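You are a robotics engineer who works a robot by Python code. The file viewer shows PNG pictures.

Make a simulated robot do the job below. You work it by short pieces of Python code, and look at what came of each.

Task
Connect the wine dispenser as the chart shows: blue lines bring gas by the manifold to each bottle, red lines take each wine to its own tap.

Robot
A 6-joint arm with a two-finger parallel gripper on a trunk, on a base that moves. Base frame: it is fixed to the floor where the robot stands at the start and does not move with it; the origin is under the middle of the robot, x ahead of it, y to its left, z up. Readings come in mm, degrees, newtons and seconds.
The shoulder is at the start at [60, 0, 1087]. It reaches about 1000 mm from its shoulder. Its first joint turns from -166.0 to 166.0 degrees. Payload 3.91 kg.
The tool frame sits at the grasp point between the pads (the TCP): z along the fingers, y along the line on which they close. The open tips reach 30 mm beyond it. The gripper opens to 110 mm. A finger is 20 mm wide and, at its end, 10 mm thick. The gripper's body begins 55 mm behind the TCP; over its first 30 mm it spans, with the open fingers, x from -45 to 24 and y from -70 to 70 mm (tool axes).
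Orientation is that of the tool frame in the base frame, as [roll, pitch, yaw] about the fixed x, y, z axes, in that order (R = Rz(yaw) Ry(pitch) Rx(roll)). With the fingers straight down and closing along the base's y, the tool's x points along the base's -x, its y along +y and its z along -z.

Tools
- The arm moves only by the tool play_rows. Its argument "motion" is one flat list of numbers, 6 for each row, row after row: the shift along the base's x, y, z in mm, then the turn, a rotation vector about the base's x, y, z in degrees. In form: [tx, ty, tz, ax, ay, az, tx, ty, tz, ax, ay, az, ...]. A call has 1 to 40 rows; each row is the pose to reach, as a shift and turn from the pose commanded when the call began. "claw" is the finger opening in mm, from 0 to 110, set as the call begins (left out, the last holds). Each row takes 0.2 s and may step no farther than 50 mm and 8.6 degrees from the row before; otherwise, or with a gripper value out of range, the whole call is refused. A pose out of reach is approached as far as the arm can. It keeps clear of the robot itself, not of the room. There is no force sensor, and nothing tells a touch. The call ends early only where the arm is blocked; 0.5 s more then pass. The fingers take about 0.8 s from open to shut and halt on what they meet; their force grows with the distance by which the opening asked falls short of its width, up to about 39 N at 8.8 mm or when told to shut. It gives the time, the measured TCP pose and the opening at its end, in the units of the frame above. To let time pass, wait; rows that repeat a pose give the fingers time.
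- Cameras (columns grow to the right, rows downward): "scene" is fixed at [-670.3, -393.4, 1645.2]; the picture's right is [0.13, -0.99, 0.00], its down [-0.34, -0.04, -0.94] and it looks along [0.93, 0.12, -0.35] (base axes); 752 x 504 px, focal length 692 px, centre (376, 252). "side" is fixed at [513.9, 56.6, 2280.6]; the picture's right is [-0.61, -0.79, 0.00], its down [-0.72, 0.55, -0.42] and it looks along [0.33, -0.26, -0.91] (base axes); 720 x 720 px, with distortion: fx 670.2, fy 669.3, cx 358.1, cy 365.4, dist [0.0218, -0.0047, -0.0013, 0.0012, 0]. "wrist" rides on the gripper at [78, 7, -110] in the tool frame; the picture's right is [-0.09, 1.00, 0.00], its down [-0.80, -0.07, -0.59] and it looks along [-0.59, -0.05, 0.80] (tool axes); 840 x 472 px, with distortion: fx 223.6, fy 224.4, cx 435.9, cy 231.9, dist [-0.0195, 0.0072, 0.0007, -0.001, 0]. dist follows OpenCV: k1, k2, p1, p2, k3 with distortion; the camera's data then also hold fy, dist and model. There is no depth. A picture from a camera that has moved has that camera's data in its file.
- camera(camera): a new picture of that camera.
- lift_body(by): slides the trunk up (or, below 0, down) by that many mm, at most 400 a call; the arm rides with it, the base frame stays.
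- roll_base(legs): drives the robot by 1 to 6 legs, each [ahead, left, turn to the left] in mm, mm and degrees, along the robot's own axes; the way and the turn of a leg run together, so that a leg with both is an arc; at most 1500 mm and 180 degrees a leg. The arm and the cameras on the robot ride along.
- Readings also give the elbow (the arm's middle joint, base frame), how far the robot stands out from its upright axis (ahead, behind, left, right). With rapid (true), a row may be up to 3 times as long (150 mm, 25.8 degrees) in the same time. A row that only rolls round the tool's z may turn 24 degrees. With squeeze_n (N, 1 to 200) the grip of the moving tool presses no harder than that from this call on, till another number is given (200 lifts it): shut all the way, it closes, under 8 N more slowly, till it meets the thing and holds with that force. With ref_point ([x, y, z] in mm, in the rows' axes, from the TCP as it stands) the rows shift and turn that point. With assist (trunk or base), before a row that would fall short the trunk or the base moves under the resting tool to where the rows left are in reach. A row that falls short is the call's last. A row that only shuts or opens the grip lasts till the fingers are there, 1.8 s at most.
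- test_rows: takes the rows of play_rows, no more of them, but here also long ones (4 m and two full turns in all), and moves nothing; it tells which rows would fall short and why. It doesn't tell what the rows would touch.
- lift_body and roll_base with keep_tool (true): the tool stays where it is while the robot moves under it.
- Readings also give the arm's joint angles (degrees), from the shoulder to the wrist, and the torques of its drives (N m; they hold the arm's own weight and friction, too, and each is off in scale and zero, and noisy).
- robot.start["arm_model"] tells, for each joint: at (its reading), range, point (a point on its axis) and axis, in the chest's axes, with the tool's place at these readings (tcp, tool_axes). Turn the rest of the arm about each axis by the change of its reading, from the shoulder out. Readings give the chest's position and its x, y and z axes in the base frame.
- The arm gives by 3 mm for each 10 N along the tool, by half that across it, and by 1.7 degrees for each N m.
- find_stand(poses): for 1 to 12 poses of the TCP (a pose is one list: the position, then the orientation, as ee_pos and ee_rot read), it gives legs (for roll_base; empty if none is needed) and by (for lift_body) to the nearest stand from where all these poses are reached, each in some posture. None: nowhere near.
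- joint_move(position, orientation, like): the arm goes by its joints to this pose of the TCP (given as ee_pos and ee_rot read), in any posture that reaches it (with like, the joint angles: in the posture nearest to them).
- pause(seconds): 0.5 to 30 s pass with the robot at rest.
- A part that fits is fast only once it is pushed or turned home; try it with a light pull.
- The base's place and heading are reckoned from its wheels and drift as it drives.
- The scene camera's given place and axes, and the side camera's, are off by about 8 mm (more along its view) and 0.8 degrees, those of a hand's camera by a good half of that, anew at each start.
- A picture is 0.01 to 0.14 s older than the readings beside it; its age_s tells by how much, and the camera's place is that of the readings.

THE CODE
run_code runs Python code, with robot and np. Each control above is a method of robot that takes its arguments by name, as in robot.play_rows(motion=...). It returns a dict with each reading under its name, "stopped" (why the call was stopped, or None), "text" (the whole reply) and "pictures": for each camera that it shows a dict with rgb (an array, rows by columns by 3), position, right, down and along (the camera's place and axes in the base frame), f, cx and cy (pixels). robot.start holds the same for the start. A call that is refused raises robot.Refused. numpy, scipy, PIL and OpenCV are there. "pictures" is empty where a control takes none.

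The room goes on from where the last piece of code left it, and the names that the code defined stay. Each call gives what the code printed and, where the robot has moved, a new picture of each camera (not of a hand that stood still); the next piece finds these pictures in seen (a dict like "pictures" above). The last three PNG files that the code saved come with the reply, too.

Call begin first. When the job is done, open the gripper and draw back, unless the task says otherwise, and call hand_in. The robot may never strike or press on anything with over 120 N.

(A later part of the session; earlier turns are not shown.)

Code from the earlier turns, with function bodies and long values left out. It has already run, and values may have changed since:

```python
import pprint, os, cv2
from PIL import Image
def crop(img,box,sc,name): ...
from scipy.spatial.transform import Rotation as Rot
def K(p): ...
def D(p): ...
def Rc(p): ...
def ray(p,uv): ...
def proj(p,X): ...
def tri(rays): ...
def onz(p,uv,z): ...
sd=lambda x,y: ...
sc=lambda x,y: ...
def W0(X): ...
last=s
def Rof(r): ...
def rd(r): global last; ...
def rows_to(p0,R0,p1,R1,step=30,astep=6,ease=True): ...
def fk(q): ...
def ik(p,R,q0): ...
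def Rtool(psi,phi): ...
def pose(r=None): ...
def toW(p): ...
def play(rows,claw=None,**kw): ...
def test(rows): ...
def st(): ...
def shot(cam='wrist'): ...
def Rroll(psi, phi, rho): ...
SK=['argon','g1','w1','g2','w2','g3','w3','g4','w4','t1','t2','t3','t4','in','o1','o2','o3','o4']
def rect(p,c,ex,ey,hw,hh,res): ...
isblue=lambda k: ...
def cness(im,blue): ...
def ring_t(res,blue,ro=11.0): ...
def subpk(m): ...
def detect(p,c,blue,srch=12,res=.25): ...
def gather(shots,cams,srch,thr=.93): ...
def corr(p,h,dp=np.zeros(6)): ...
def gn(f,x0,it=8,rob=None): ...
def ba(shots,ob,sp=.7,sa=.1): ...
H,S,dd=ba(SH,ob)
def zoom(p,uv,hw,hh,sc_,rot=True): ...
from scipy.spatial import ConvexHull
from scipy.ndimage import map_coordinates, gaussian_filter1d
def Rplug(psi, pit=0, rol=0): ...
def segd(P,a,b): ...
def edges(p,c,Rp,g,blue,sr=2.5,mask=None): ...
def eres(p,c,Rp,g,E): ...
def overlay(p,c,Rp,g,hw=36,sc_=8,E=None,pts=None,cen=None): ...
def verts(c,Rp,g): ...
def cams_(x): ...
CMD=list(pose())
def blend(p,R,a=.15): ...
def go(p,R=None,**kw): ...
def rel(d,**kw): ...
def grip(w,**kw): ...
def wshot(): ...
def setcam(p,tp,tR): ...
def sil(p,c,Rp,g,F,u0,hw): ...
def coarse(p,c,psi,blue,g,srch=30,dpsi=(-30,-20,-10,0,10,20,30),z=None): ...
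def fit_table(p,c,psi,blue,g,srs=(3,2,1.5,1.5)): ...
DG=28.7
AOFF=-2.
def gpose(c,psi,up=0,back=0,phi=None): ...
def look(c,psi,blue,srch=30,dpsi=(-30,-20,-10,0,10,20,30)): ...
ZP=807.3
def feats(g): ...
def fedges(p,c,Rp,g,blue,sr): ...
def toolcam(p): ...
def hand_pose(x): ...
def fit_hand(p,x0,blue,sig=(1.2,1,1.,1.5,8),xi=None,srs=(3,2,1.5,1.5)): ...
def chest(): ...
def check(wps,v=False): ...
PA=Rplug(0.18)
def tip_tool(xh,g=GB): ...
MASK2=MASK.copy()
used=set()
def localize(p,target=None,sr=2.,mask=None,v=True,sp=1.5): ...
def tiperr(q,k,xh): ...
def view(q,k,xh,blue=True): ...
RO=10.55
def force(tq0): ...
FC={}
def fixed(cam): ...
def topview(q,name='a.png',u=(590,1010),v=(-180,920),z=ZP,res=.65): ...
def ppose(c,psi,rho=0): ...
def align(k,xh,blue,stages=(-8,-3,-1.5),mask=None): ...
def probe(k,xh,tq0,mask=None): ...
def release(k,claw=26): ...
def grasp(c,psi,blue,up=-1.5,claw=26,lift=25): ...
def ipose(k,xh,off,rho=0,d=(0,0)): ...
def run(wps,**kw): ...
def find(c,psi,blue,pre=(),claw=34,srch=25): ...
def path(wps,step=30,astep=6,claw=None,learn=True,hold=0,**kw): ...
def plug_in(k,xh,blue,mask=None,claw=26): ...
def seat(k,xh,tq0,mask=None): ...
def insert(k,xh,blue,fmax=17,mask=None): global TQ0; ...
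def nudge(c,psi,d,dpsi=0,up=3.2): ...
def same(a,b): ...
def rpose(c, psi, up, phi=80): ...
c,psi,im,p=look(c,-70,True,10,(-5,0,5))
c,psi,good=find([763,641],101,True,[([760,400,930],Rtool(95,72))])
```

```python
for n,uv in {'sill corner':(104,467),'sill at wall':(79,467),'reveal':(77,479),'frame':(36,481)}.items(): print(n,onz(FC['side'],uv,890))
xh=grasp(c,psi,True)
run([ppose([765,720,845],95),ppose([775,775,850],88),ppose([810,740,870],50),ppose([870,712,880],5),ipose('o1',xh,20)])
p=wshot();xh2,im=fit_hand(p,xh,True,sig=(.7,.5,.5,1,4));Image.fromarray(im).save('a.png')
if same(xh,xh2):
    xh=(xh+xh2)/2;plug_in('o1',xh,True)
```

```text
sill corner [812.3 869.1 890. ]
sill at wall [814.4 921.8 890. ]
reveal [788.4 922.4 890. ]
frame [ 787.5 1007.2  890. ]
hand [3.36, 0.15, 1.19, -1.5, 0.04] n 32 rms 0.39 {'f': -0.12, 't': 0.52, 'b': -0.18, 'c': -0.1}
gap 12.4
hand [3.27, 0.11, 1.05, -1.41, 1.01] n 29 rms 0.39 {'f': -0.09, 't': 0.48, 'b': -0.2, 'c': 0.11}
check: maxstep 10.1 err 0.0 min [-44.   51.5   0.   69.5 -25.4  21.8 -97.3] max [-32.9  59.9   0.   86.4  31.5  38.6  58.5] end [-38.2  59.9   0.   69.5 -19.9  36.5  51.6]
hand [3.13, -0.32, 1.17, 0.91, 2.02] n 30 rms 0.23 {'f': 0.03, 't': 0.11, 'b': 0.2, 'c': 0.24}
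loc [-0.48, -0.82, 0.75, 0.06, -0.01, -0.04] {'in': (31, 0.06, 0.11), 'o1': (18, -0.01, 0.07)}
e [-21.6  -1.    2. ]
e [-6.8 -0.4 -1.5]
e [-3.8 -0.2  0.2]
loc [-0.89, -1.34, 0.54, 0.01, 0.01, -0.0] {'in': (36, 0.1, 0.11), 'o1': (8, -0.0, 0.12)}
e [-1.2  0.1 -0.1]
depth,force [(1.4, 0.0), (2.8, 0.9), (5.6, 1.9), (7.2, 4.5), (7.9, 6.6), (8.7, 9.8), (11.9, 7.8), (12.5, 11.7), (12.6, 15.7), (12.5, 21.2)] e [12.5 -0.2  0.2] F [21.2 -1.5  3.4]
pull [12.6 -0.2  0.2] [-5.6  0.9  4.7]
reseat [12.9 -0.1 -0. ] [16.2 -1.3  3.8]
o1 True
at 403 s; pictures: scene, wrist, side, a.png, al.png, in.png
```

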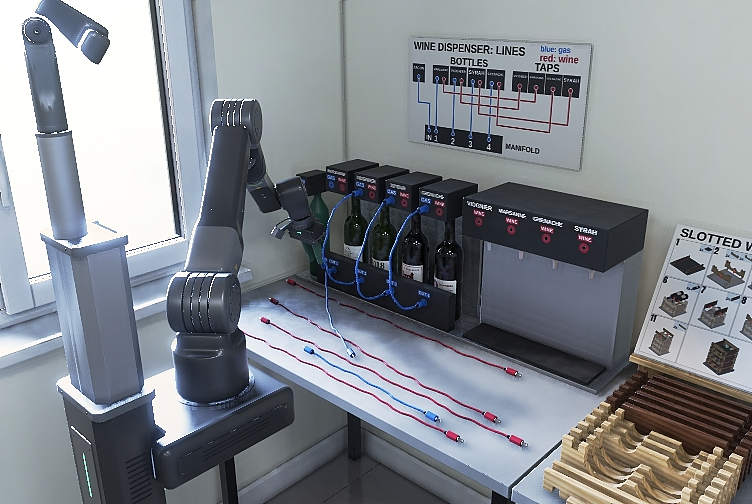

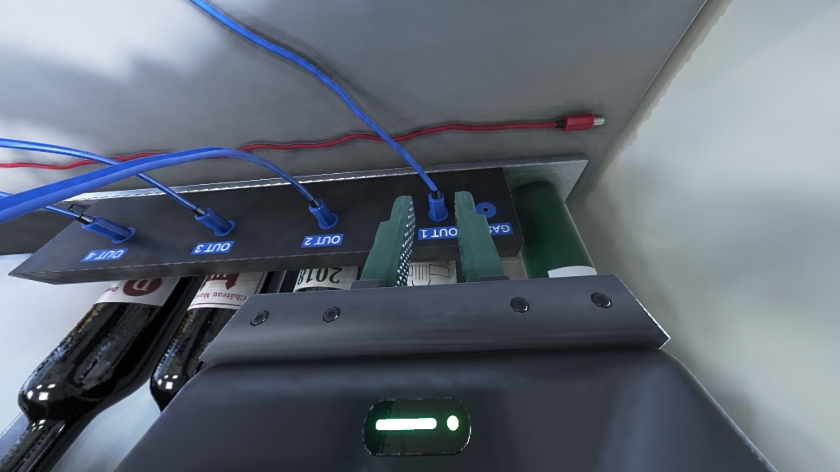

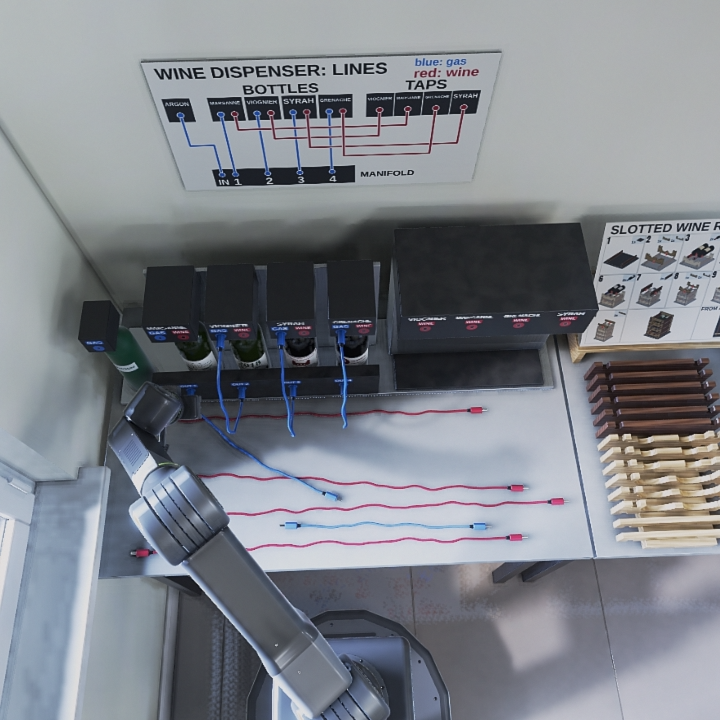

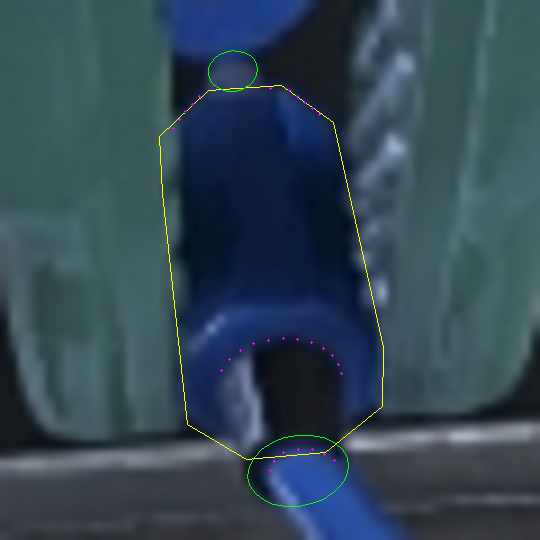

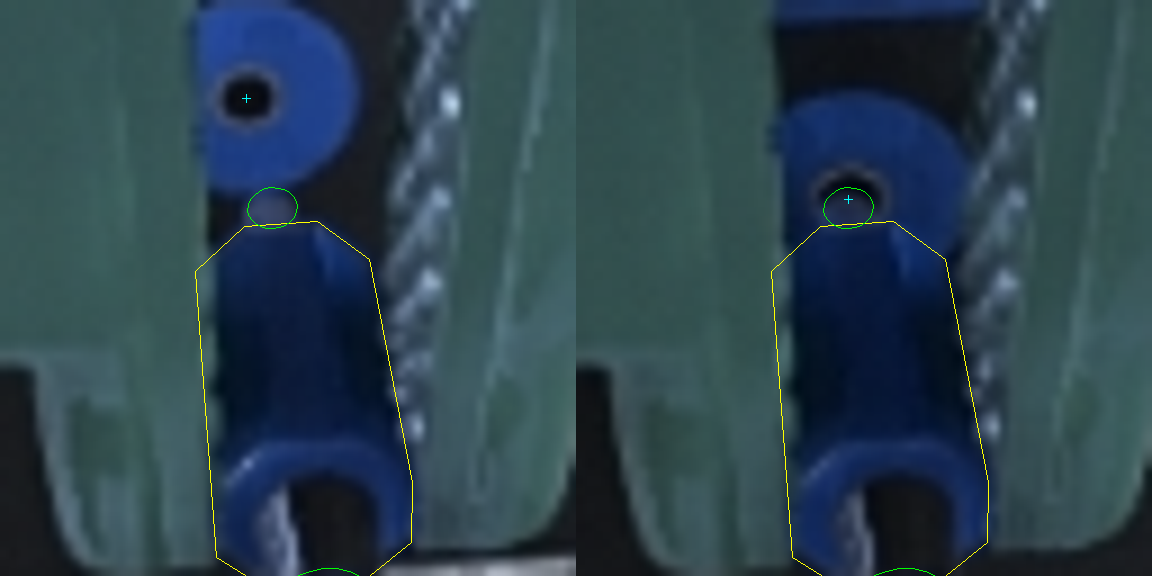

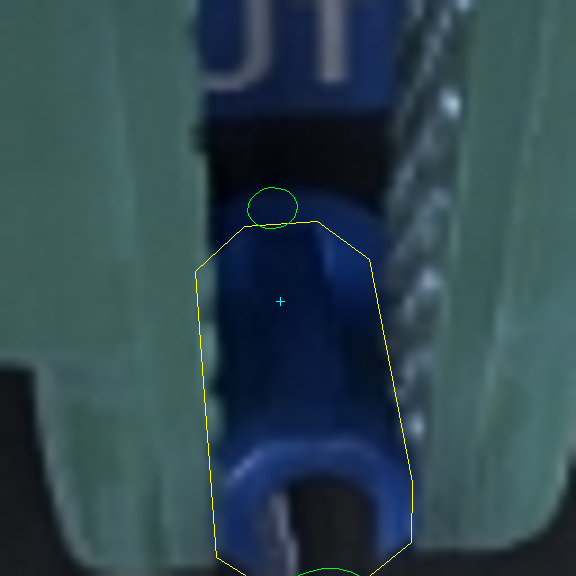

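```python
def extent(q):
    cp,cR=chest();p,R,pts=fk(q);W=lambda x:cp+cR@x
    def axis(i):
        q2=np.array(q,float);q2[i]+=.01;return cR@Rot.from_matrix(fk(q2)[1]@R.T).as_rotvec()/np.radians(.01)
    a6=axis(5);a4=axis(3);wc=W(pts[5]);el=W(pts[3]);cyl=lambda c,a,h,r:max((c+s_*a*h)[1] for s_ in(1,-1))+r*np.sqrt(1-a[1]**2)
    Rw=cR@R;tp=W(p)
    return max(cyl(wc+a6*65,a6,42,48),cyl(el,a4,70,65),wc[1]+62,max((tp+Rw@np.array(x))[1] for x in [(24,55,-55),(24,-55,-55),(-45,55,-55),(-45,-55,-55),(105,30,-110),(105,-20,-110),(0,0,50)]))
def check(wps,v=False):
    cp,cR=chest();q=np.array(last['joint angles']);pa,Ra=CMD;mx=0;qs=[];em=0;ex=0
    for p,R in wps:
        R=Ra if R is None else R
        for row in rows_to(pa,Ra,p,R,30,6):
            q1,e=ik(cR.T@(pa+row[:3]-cp),cR.T@Rot.from_rotvec(row[3:],degrees=True).as_matrix()@Ra,q);mx=max(mx,abs(q1-q).max());q=q1;qs.append(q);em=max(em,e);ex=max(ex,extent(q))
        pa,Ra=np.array(p,float),R
    qs=np.array(qs);print('check: maxstep %.1f err %.1f left %.0f min'%(mx,em,ex),qs.min(0),'max',qs.max(0));return em<1 and mx<25 and ex<900
print(extent(last['joint angles']))
for k,rho in (('in',0),('argon',0),('argon',20),('argon',30)):
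    pp,R=ipose(k,xh,-12,rho);cp,cR=chest();q,e=ik(cR.T@(pp-cp),cR.T@R,last['joint angles']);print(k,rho,q,e,extent(q))
def localize(p,target=None,sr=2.,mask=None,v=True,sp=1.2):
    mask=(MASK2 if mask is None else mask).copy()
    for k in used:
        d=S[k]-p['position']
        if d@p['along']<60: continue
        uv=proj(p,verts(S[k]-PA[:,0]*25,PA,dict(w=19,h=19,L=50)))
        if abs(uv).max()<3000: cv2.fillConvexPoly(mask,np.round(uv[ConvexHull(uv).vertices]).astype(np.int32),0)
    Fs={True:cness(p['rgb'],True),False:cness(p['rgb'],False)};x=np.zeros(6);an=np.radians(np.arange(0,360,10))
    cam=lambda x:setcam(p,p['tp']+x[:3],Rot.from_rotvec(x[3:],degrees=True).as_matrix()@p['tR'])
    for sr_ in (sr+1.5,sr,1.2):
        q=cam(x);E=[];ss=np.arange(-sr_-1,sr_+1.01,.1)
        for k in SK:
            d=S[k]-q['position']
            if d@q['along']<60 or np.linalg.norm(d)>330: continue
            o=np.cos(an)[:,None]*PA[:,1]+np.sin(an)[:,None]*PA[:,2];t=-np.sin(an)[:,None]*PA[:,1]+np.cos(an)[:,None]*PA[:,2]
            X=S[k]+RO*o;P=proj(q,X);Pt=proj(q,X+.1*t)-P;Po=proj(q,X+.1*o)-P
            for i in range(len(an)):
                if not(8<P[i,0]<832 and 8<P[i,1]<464) or not mask[int(round(P[i,1])),int(round(P[i,0]))]: continue
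                n=np.array([Pt[i,1],-Pt[i,0]]);n/=np.linalg.norm(n)*np.sign(n@Po[i])
                Q=P[i]+ss[:,None]*n;vv=map_coordinates(Fs[isblue(k)],[Q[:,1],Q[:,0]],order=1);gr=-gaussian_filter1d(vv,5,order=1,mode='nearest')*10;j=np.argmax(gr[10:-10])+10
                if j<=10 or j>=len(ss)-11 or gr[j]<10: continue
                E.append((X[i],n,P[i]+ss[j]*n,k,2.5 if k==target else 1.))
        if len(E)<4: print('no rings');return p
        XX=np.array([e[0] for e in E]);NN=np.array([e[1] for e in E]);QQ=np.array([e[2] for e in E]);ww=np.array([e[4] for e in E])
        x,r_,cov=gn(lambda x:np.r_[(((proj(cam(x),XX)-QQ)*NN).sum(1)-.07)*ww/.5,x[:3]/sp,x[3:]/.15],x,4,len(E))
    rr=r_[:len(E)]*.5/ww
    if v: print('loc',np.round(x,2).tolist(),{k:(sum(e[3]==k for e in E),round(float(np.mean([a for a,e in zip(rr,E) if e[3]==k])),2),round(float(np.std([a for a,e in zip(rr,E) if e[3]==k])),2)) for k in sorted(set(e[3] for e in E))})
    return cam(x)
c,psi,good=find([692,482],89,True,[([780,700,990],Rtool(0,75)),([720,600,960],Rtool(60,75))])
if good:
    xh=grasp(c,psi,True)
    run([ppose([692,650,845],90),ppose([700,780,850],85),ppose([780,770,875],45),ppose([870,755,885],5),ipose('in',xh,20)])
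    p=wshot();xh2,im=fit_hand(p,xh,True,sig=(.7,.5,.5,1,4));Image.fromarray(im).save('a.png');q=localize(p,'in')
```

```text
803.936743954711
in 0 [-39.9  65.3   0.   56.3 -17.4  44.5  50.3] 5.378381440220063e-13 854.464025091696
argon 0 [-45.   60.    0.   28.3 -13.7  77.9  45.6] 3.493755001551749e-13 938.3842994766834
argon 20 [-40.5  52.1   0.   42.7   2.4  57.7  42.5] 3.18622025303234e-13 867.2699986135908
argon 30 [-38.   49.7   0.   47.8  13.3  49.2  36.9] 2.677820886980396e-13 842.3764286487939
check: maxstep 14.8 err 0.0 left 804 min [ -48.    33.6    0.    76.   -18.8   26.1 -115.9] max [-10.7  51.3   0.  109.6  42.1  40.4  60. ]
plug [691.  481.9 807.3] 87.0 score 0.69 n 60 rms 0.1 meas-cmd [-1.5 -0.1 -0.2]
plug [690.  481.2 807.3] 86.9 score 0.62 n 65 rms 0.09 meas-cmd [-1.7 -0.8 -0.9]
hand [2.36, -1.67, 1.18, 0.19, -0.89] n 30 rms 0.16 {'f': -0.04, 't': 9.0, 'b': -0.1, 'c': -0.2}
gap 12.7
hand [3.01, -0.46, 1.42, -1.1, -0.24] n 31 rms 0.25 {'f': -0.06, 't': 0.08, 'b': -0.13, 'c': -0.1}
check: maxstep 10.2 err 0.0 left 849 min [ -50.4   46.     0.    63.4  -23.7   20.7 -113.7] max [-16.6  62.6   0.  108.3  46.8  40.3  59.1]
hand [3.08, -0.4, 1.46, -0.21, 2.31] n 31 rms 0.15 {'f': -0.05, 't': 0.12, 'b': -0.04, 'c': -0.05}
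loc [-0.11, -1.35, 0.07, 0.15, -0.02, -0.12] {'in': (18, 0.0, 0.11), 'o2': (19, -0.01, 0.11)}
at 423 s; pictures: scene, wrist, side, f.png, g.png, a.png
```

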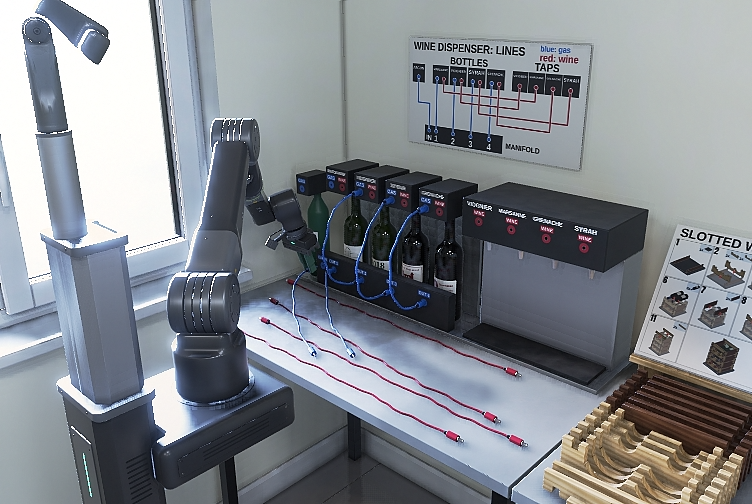

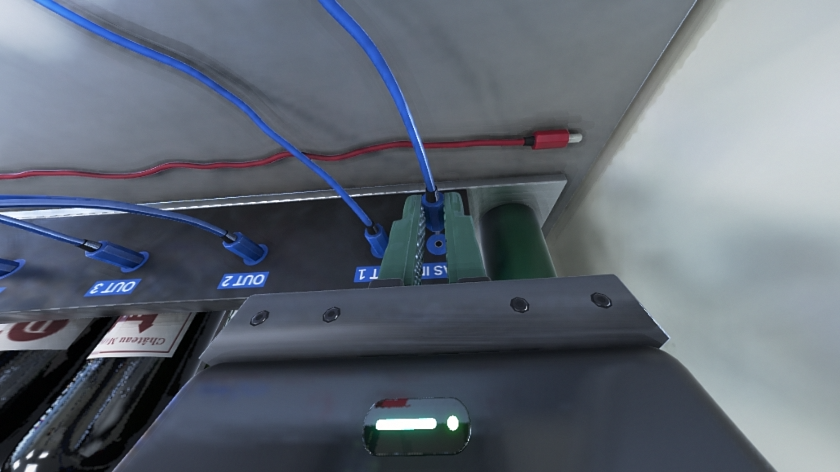

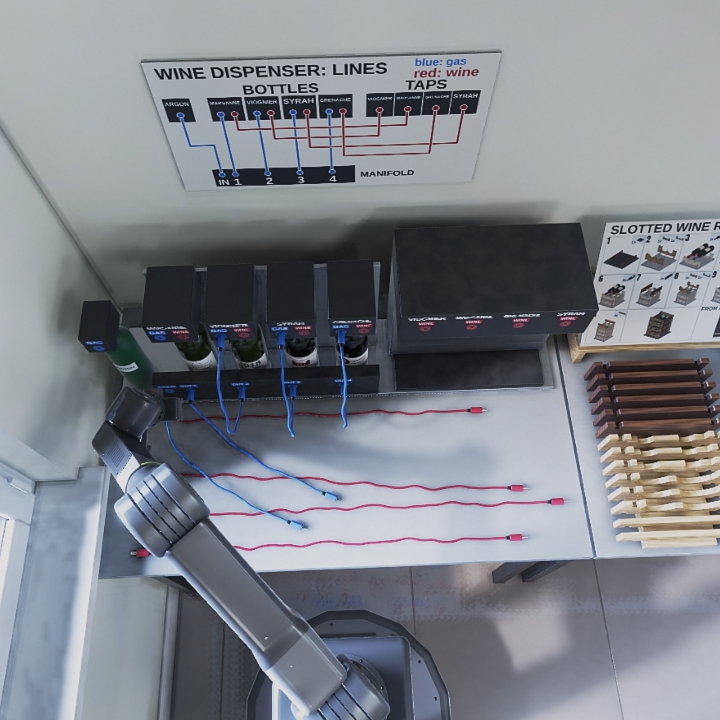

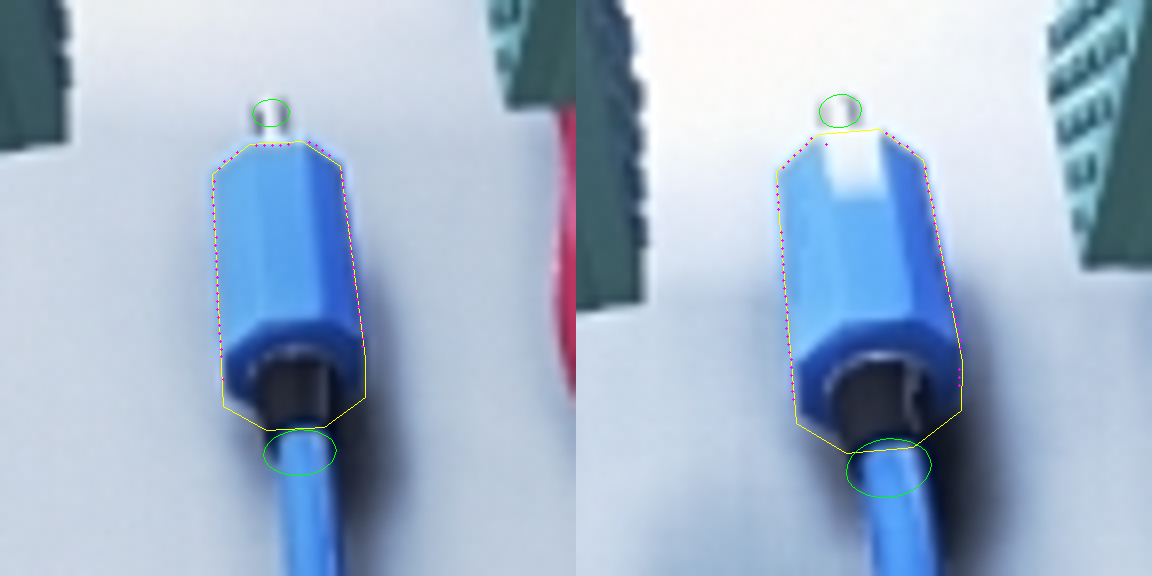

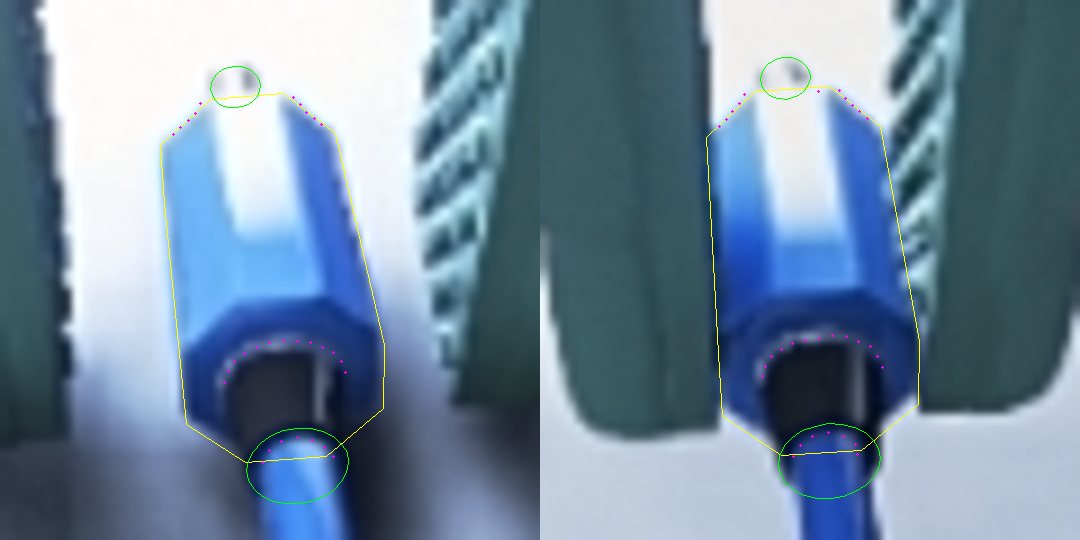

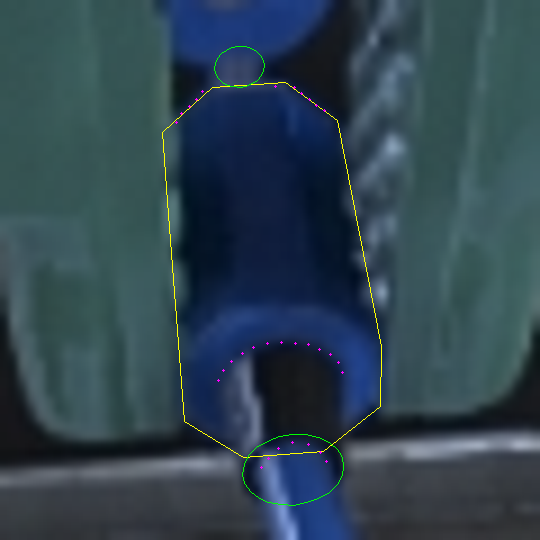

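```python
xh=.2*xh+.8*xh2
go(*ipose('in',xh,18),step=8)
if plug_in('in',xh,True):
    run([([780,720,1000],Rtool(0,78)),([720,680,1020],Rtool(-30,80))])
    topview(fixed('side'))
```

```text
loc [0.73, -1.55, 0.56, 0.16, -0.02, -0.09] {'in': (16, 0.01, 0.1), 'o2': (16, -0.01, 0.12)}
e [-17.4  -1.9   1.4]
e [-8.  -0.5 -0.2]
e [-2.8  0.3 -0.4]
loc [0.08, -1.14, 0.23, 0.15, -0.0, -0.09] {'in': (8, 0.01, 0.04), 'o1': (2, 0.04, 0.01), 'o2': (18, 0.01, 0.14)}
e [-1.2  0.4  0.3]
depth,force [(1.3, 0.6), (2.5, 3.7), (4.4, 2.2), (6.0, 3.3), (8.2, 4.1), (9.3, 7.6), (10.3, 10.3), (14.6, 8.4), (14.6, 12.0), (14.7, 15.9), (14.6, 22.6)] e [14.6 -0.6 -1.8] F [22.6 -1.9  1.3]
pull [14.7 -0.6 -1.6] [-3.5  1.3  3.5]
reseat [14.7 -0.6 -1.8] [17.8  0.1  4.3]
in True
check: maxstep 5.7 err 0.0 left 848 min [-51.3  34.4   0.   68.3 -17.3  44.8  53.9] max [-43.4  54.8   0.   93.2 -12.4  51.5  88.9]
at 448 s; pictures: scene, wrist, side, al.png, in.png, a.png
```

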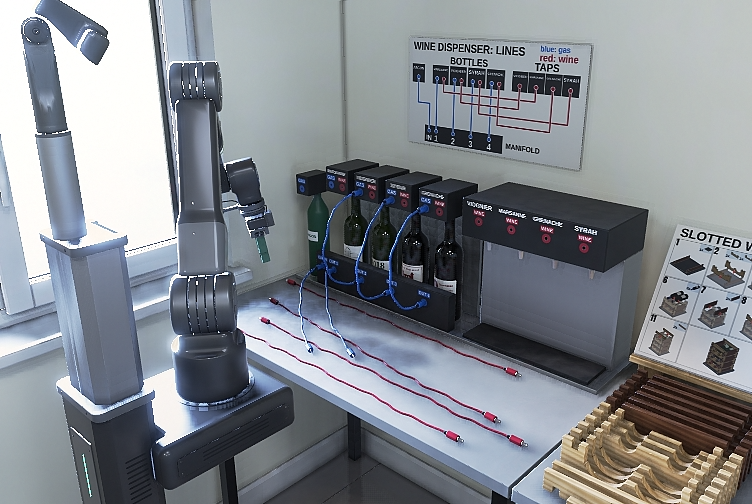

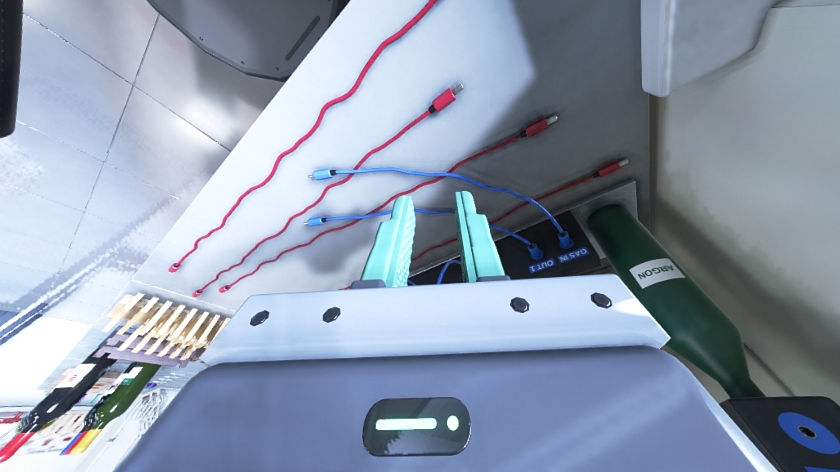

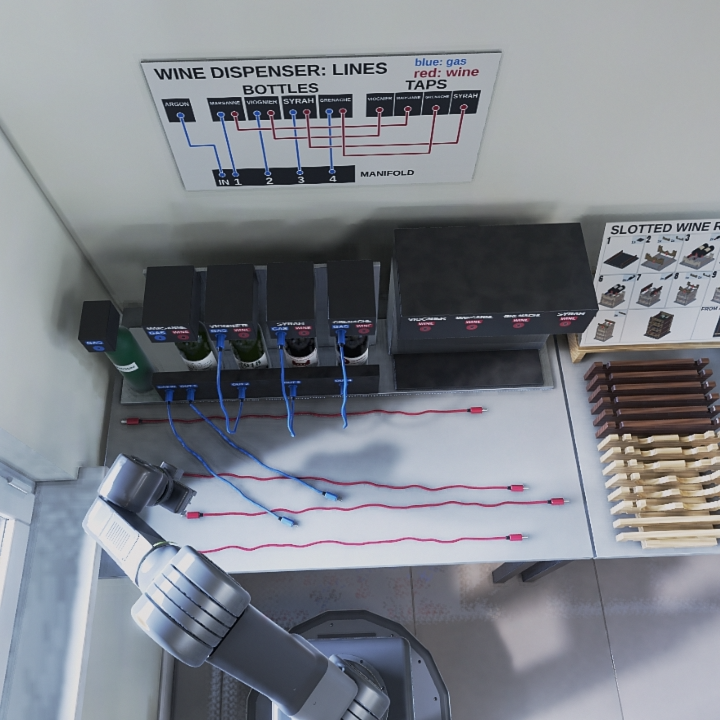

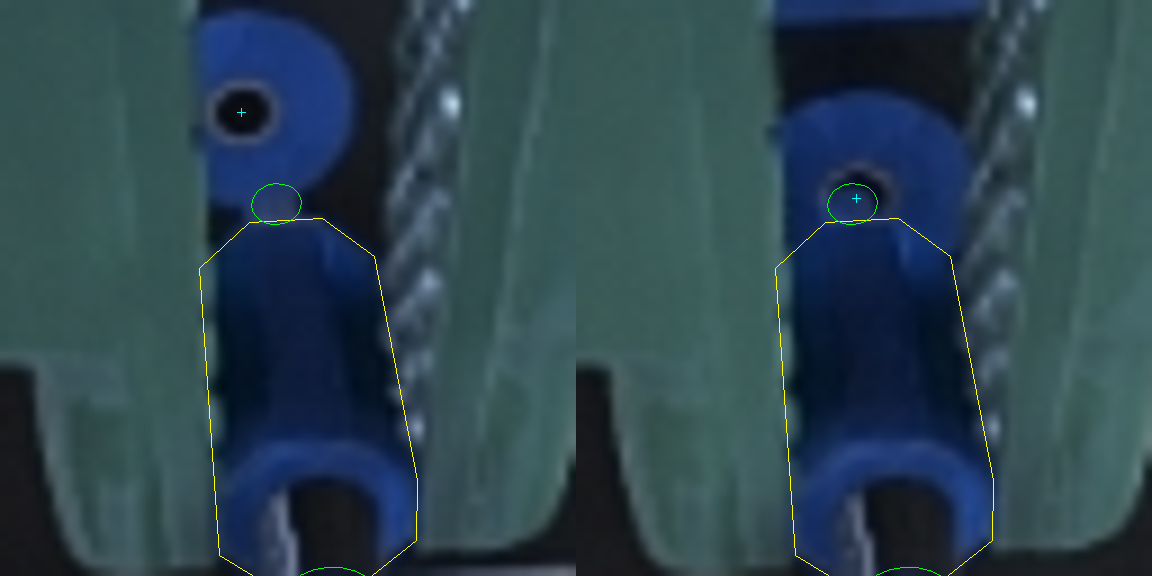

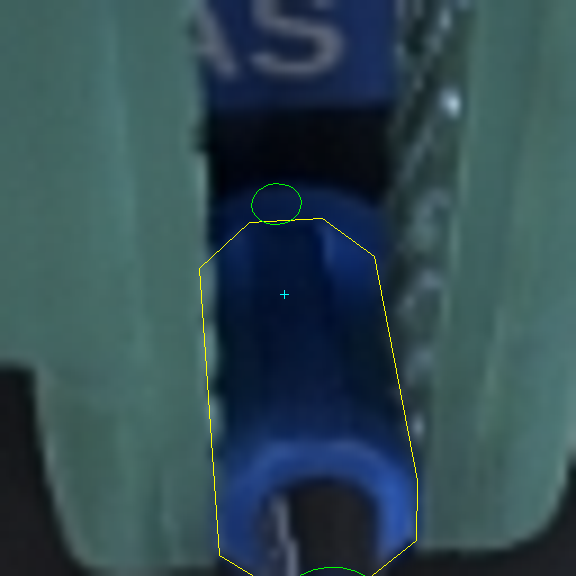

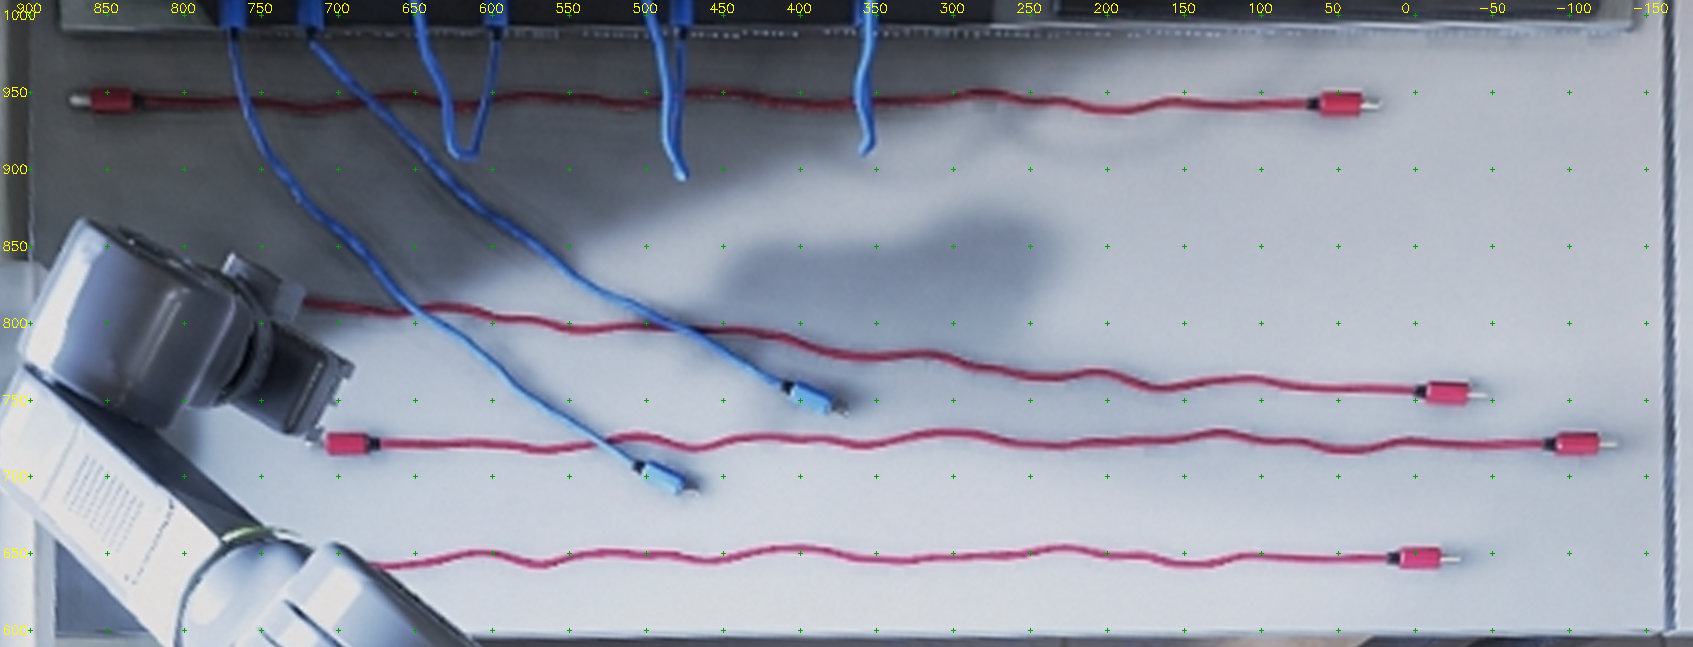

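```python
def grasp(c,psi,blue,up=-1.5,claw=26,lift=25):
    go(*gpose(c,psi,up=3),step=8,claw=claw);go(*gpose(c,psi,up=up),step=8,learn=False)
    p0=wshot();dz=.5*(p0['mp']-CMD[0])[2];x0,i0=fit_hand(p0,[-AOFF,0,-up-dz+(ZP-807.3),0,0],blue,sig=(2,2,.3,4,3))
    grip(0);rel([0,0,lift],step=10);p1=wshot();print('gap',last['finger_gap'])
    x1,i1=fit_hand(p1,[x0[0],-.3,x0[2]+.2,-.4,x0[4]],blue,sig=(.5,.6,1.,1.,8))
    Image.fromarray(np.hstack([i0,i1])).save('g.png');return x1
def fpose(c,psi,up,phi=85):
    R=Rtool(psi,phi);return np.array([c[0],c[1],ZP])-R[:,2]*DG+[0,0,up],R
c=np.array([699,489,ZP]);psi=-120
run([([700,520,930],Rtool(-100,88)),fpose(c,psi,30,88)],claw=26)
c,psi,im,p=look(c,psi,True,10,(-10,0,10));Image.fromarray(im).save('f.png');st()
```

```text
check: maxstep 4.5 err 0.0 left 783 min [-50.2  34.2   0.   94.8 -12.2  24.5  93.5] max [-28.9  46.    0.  111.3  -2.5  50.5 150.9]
plug [699.2 490.5 807.3] -115.4 score 0.8 n 83 rms 0.12 meas-cmd [-1.   0.6 -1.7]
p [698.3 492.1 864.8] z [  -2.   -3. -100.] gap 26.5 q [-28.8, 46.1, 0.0, 111.3, -1.9, 24.2, 150.4] t 453.0
at 453 s; pictures: scene, wrist, side, f.png
```

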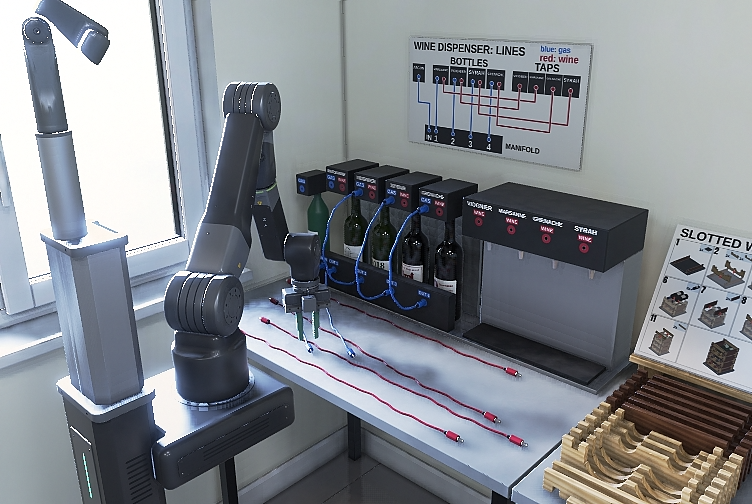

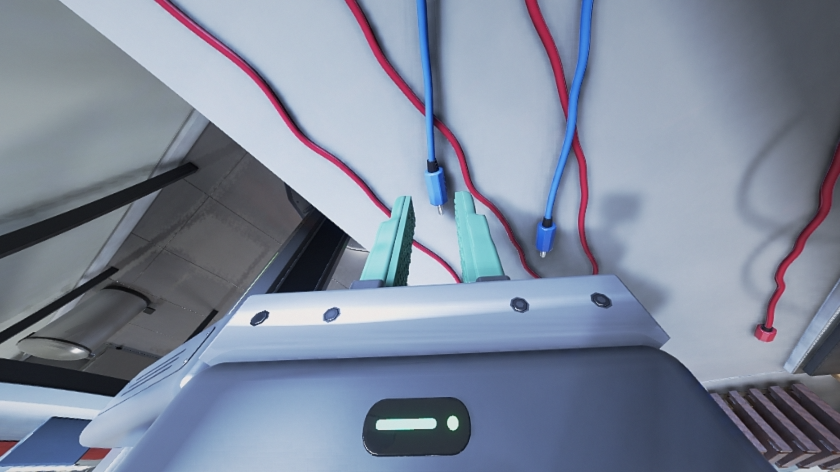

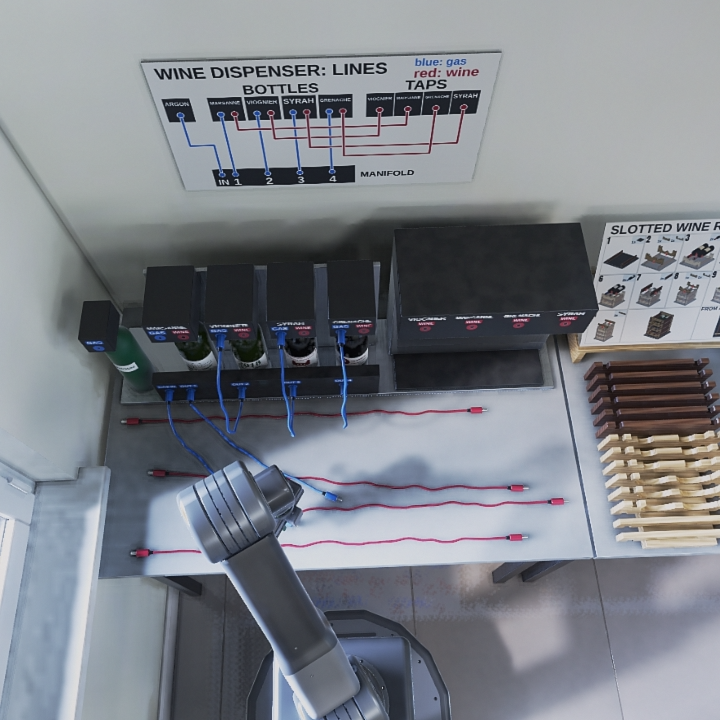

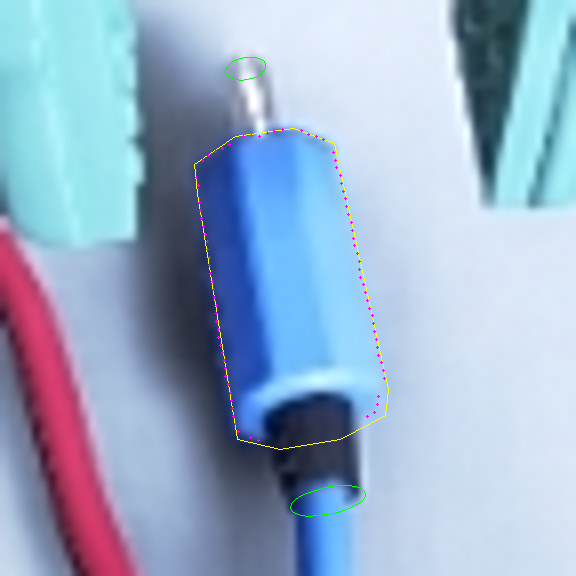

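```python
go(*fpose(c,psi,0.5,88),step=8);grip(0);print('gap',last['finger_gap'])
run([fpose(c+[3,5,0],psi,14,88),fpose([756,545],-95,14,88),fpose([756,545],-95,1,88)],step=15)
grip(28);go(*fpose([756,545],-95,40,88),step=15)
c,psi,good=find([756,545],-95,True)
```

```text
gap 12.6
check: maxstep 4.6 err 0.0 left 668 min [-32.   48.6   0.   98.8  -3.4  22.7 129.6] max [-29.6  53.4   0.  110.3  -3.1  30.5 147.6]
check: maxstep 8.9 err 0.0 left 737 min [-39.5  49.4   0.   93.4 -18.8  38.4 137.6] max [-34.7  52.6   0.   97.8 -10.   49.8 148.4]
plug [741.7 531.2 807.3] -87.3 score 0.64 n 55 rms 0.35 meas-cmd [ 0.4  0.1 -0.5]
plug [741.8 530.6 807.3] -85.6 score 0.7 n 81 rms 0.23 meas-cmd [-0.1 -0.6  0.1]
at 463 s; pictures: scene, wrist, side, f.png
```

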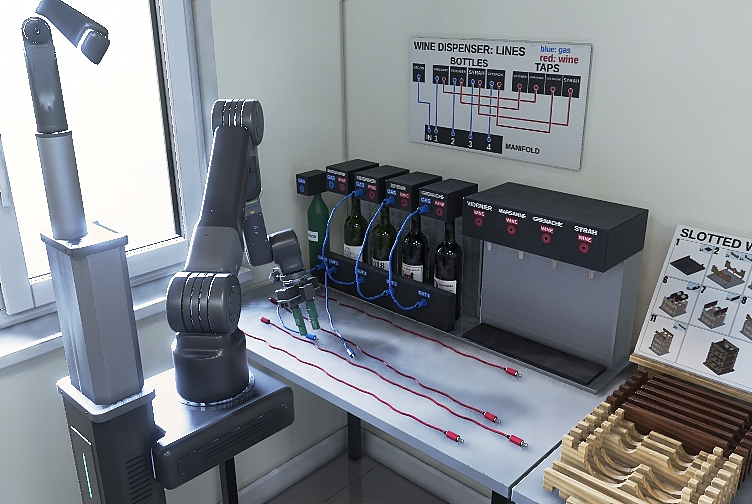

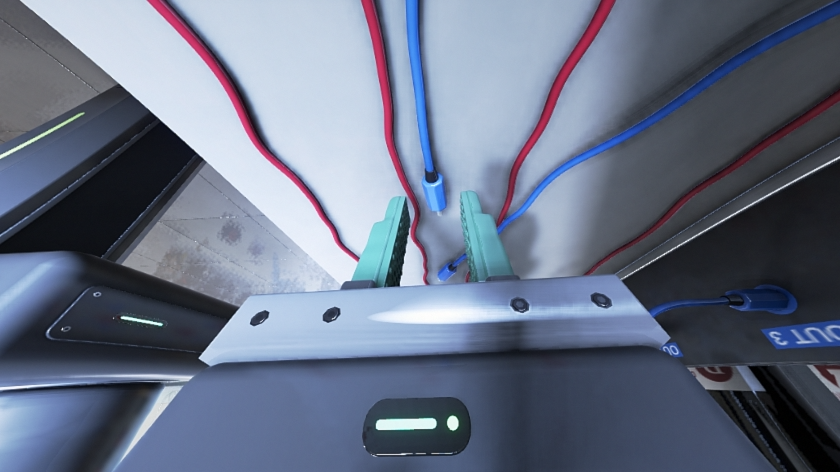

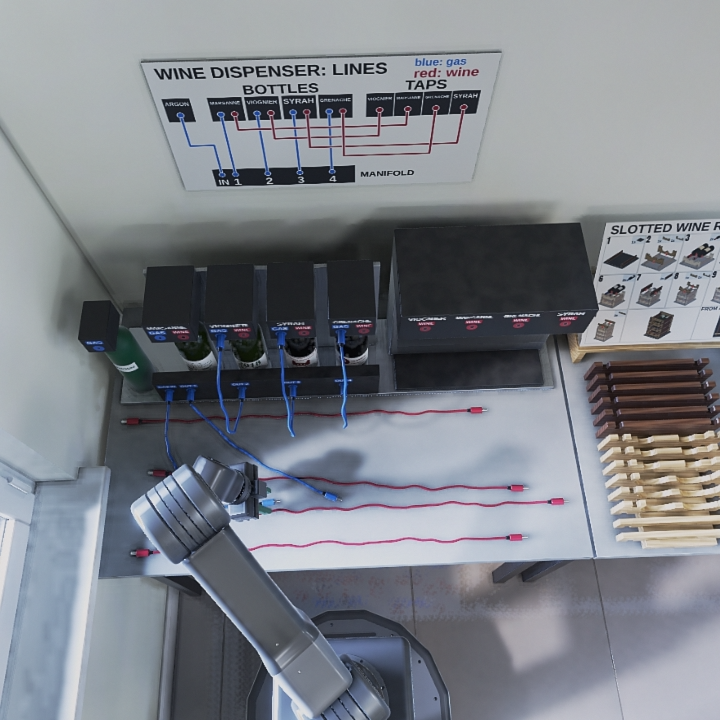

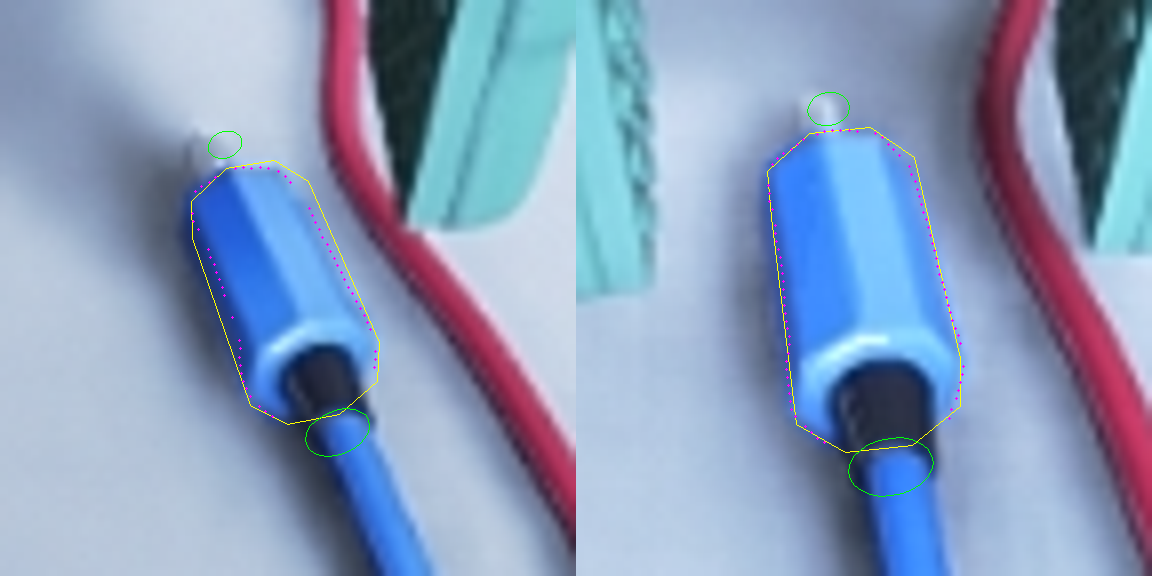

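```python
c,psi=nudge(c,psi,[16,-52],-14)
c,psi,good=find(c,psi,True)
p=wshot();topview(p,'a.png',(700,820),(400,560),res=.2)
```

```text
gap 14.0
check: maxstep 3.8 err 0.0 left 674 min [-32.1  51.    0.   98.2 -20.9  46.3 148. ] max [-32.1  51.    0.   98.2 -20.9  46.3 148. ]
plug [756.6 479.  807.3] -98.2 score 0.73 n 71 rms 0.24 meas-cmd [ 0.1 -0.2 -0.6]
plug [756.8 479.  807.3] -98.1 score 0.72 n 79 rms 0.28 meas-cmd [-0.7  0.6 -1. ]
at 474 s; pictures: scene, wrist, side, f.png, a.png
```

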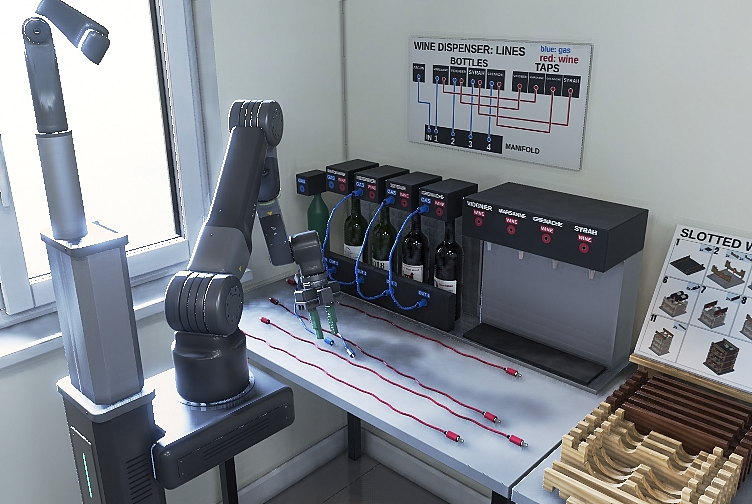

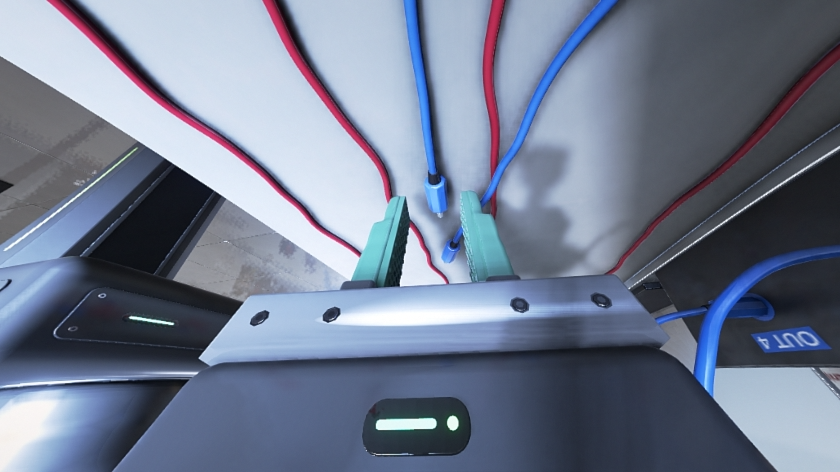

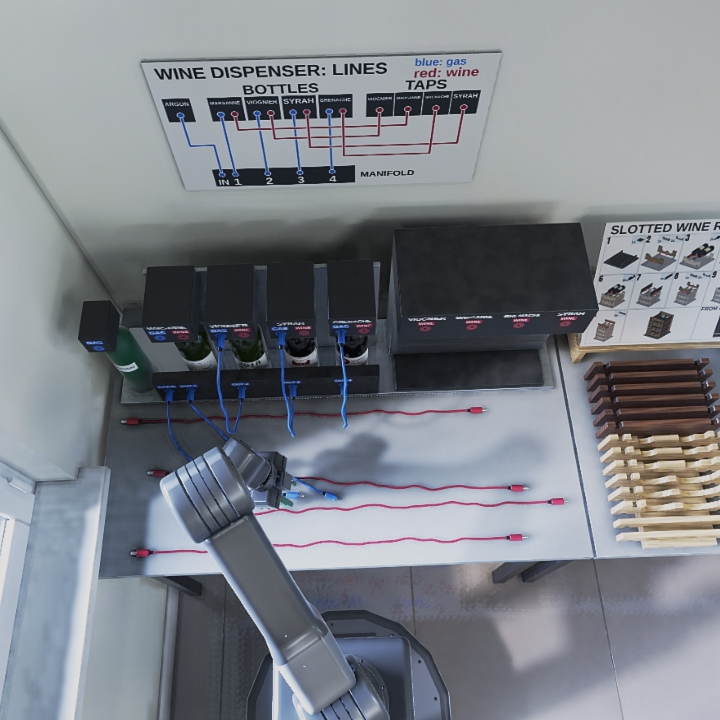

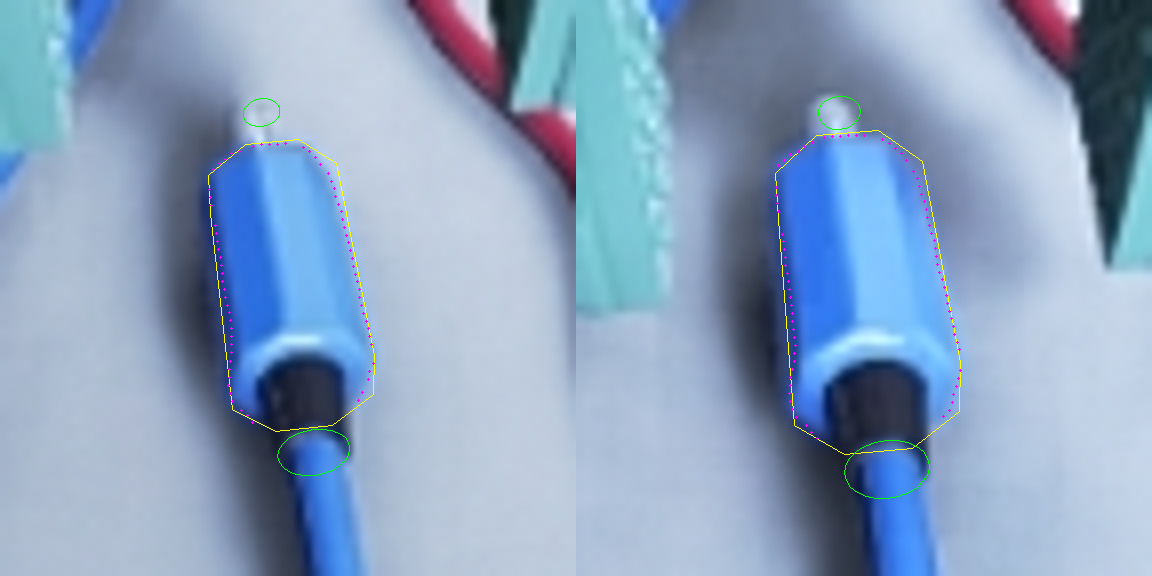

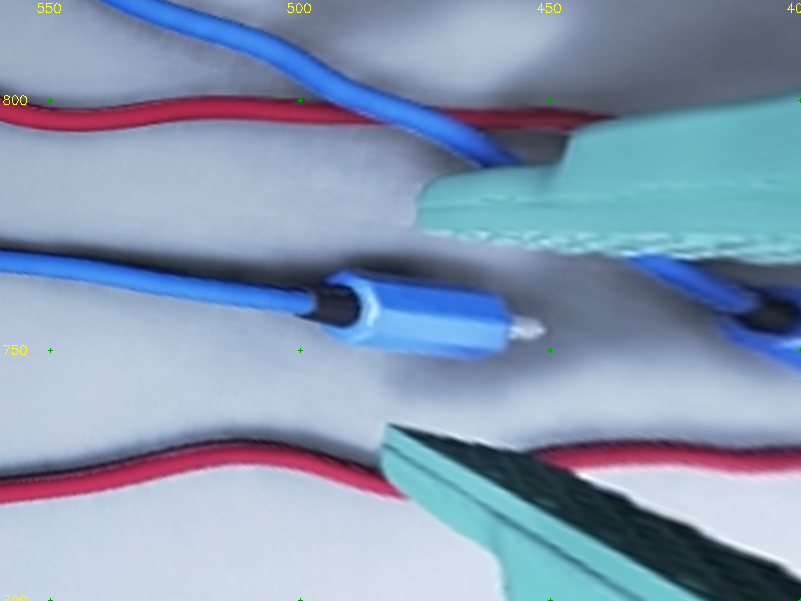

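```python
xh=grasp(c,psi,True)
run([ppose([760,530,870],-90),ppose([770,630,980],-50,5),ppose([830,770,1070],-5,22),ppose([890,825,1095],0,22),ipose('argon',xh,20,22)])
p=wshot();xh2,im=fit_hand(p,xh,True,sig=(.7,.5,.7,1,4));Image.fromarray(im).save('a.png');q=localize(p,'argon');print(tiperr(q,'argon',xh2))
```

```text
hand [1.92, 0.79, 1.46, 1.35, 0.33] n 33 rms 0.37 {'f': -0.08, 't': 0.05, 'b': -0.23, 'c': -0.35}
gap 13.0
hand [2.09, -0.43, 1.69, -0.23, 0.46] n 33 rms 0.33 {'f': -0.1, 't': -0.07, 'b': -0.26, 'c': -0.28}
check: maxstep 10.0 err 0.0 left 860 min [-48.   33.7   0.   50.9 -28.2  35.1  44. ] max [-33.3  51.9   0.   99.1   2.9  52.  146.9]
hand [2.39, -0.42, 2.04, -0.74, 1.66] n 33 rms 0.1 {'f': -0.04, 't': 0.11, 'b': -0.03, 'c': -0.02}
loc [0.37, -1.63, -0.14, -0.03, 0.0, 0.01] {'argon': (18, 0.01, 0.07), 'g2': (12, -0.02, 0.09)}
[-19.7  -1.6   0.5]
at 485 s; pictures: scene, wrist, side, g.png, a.png
```

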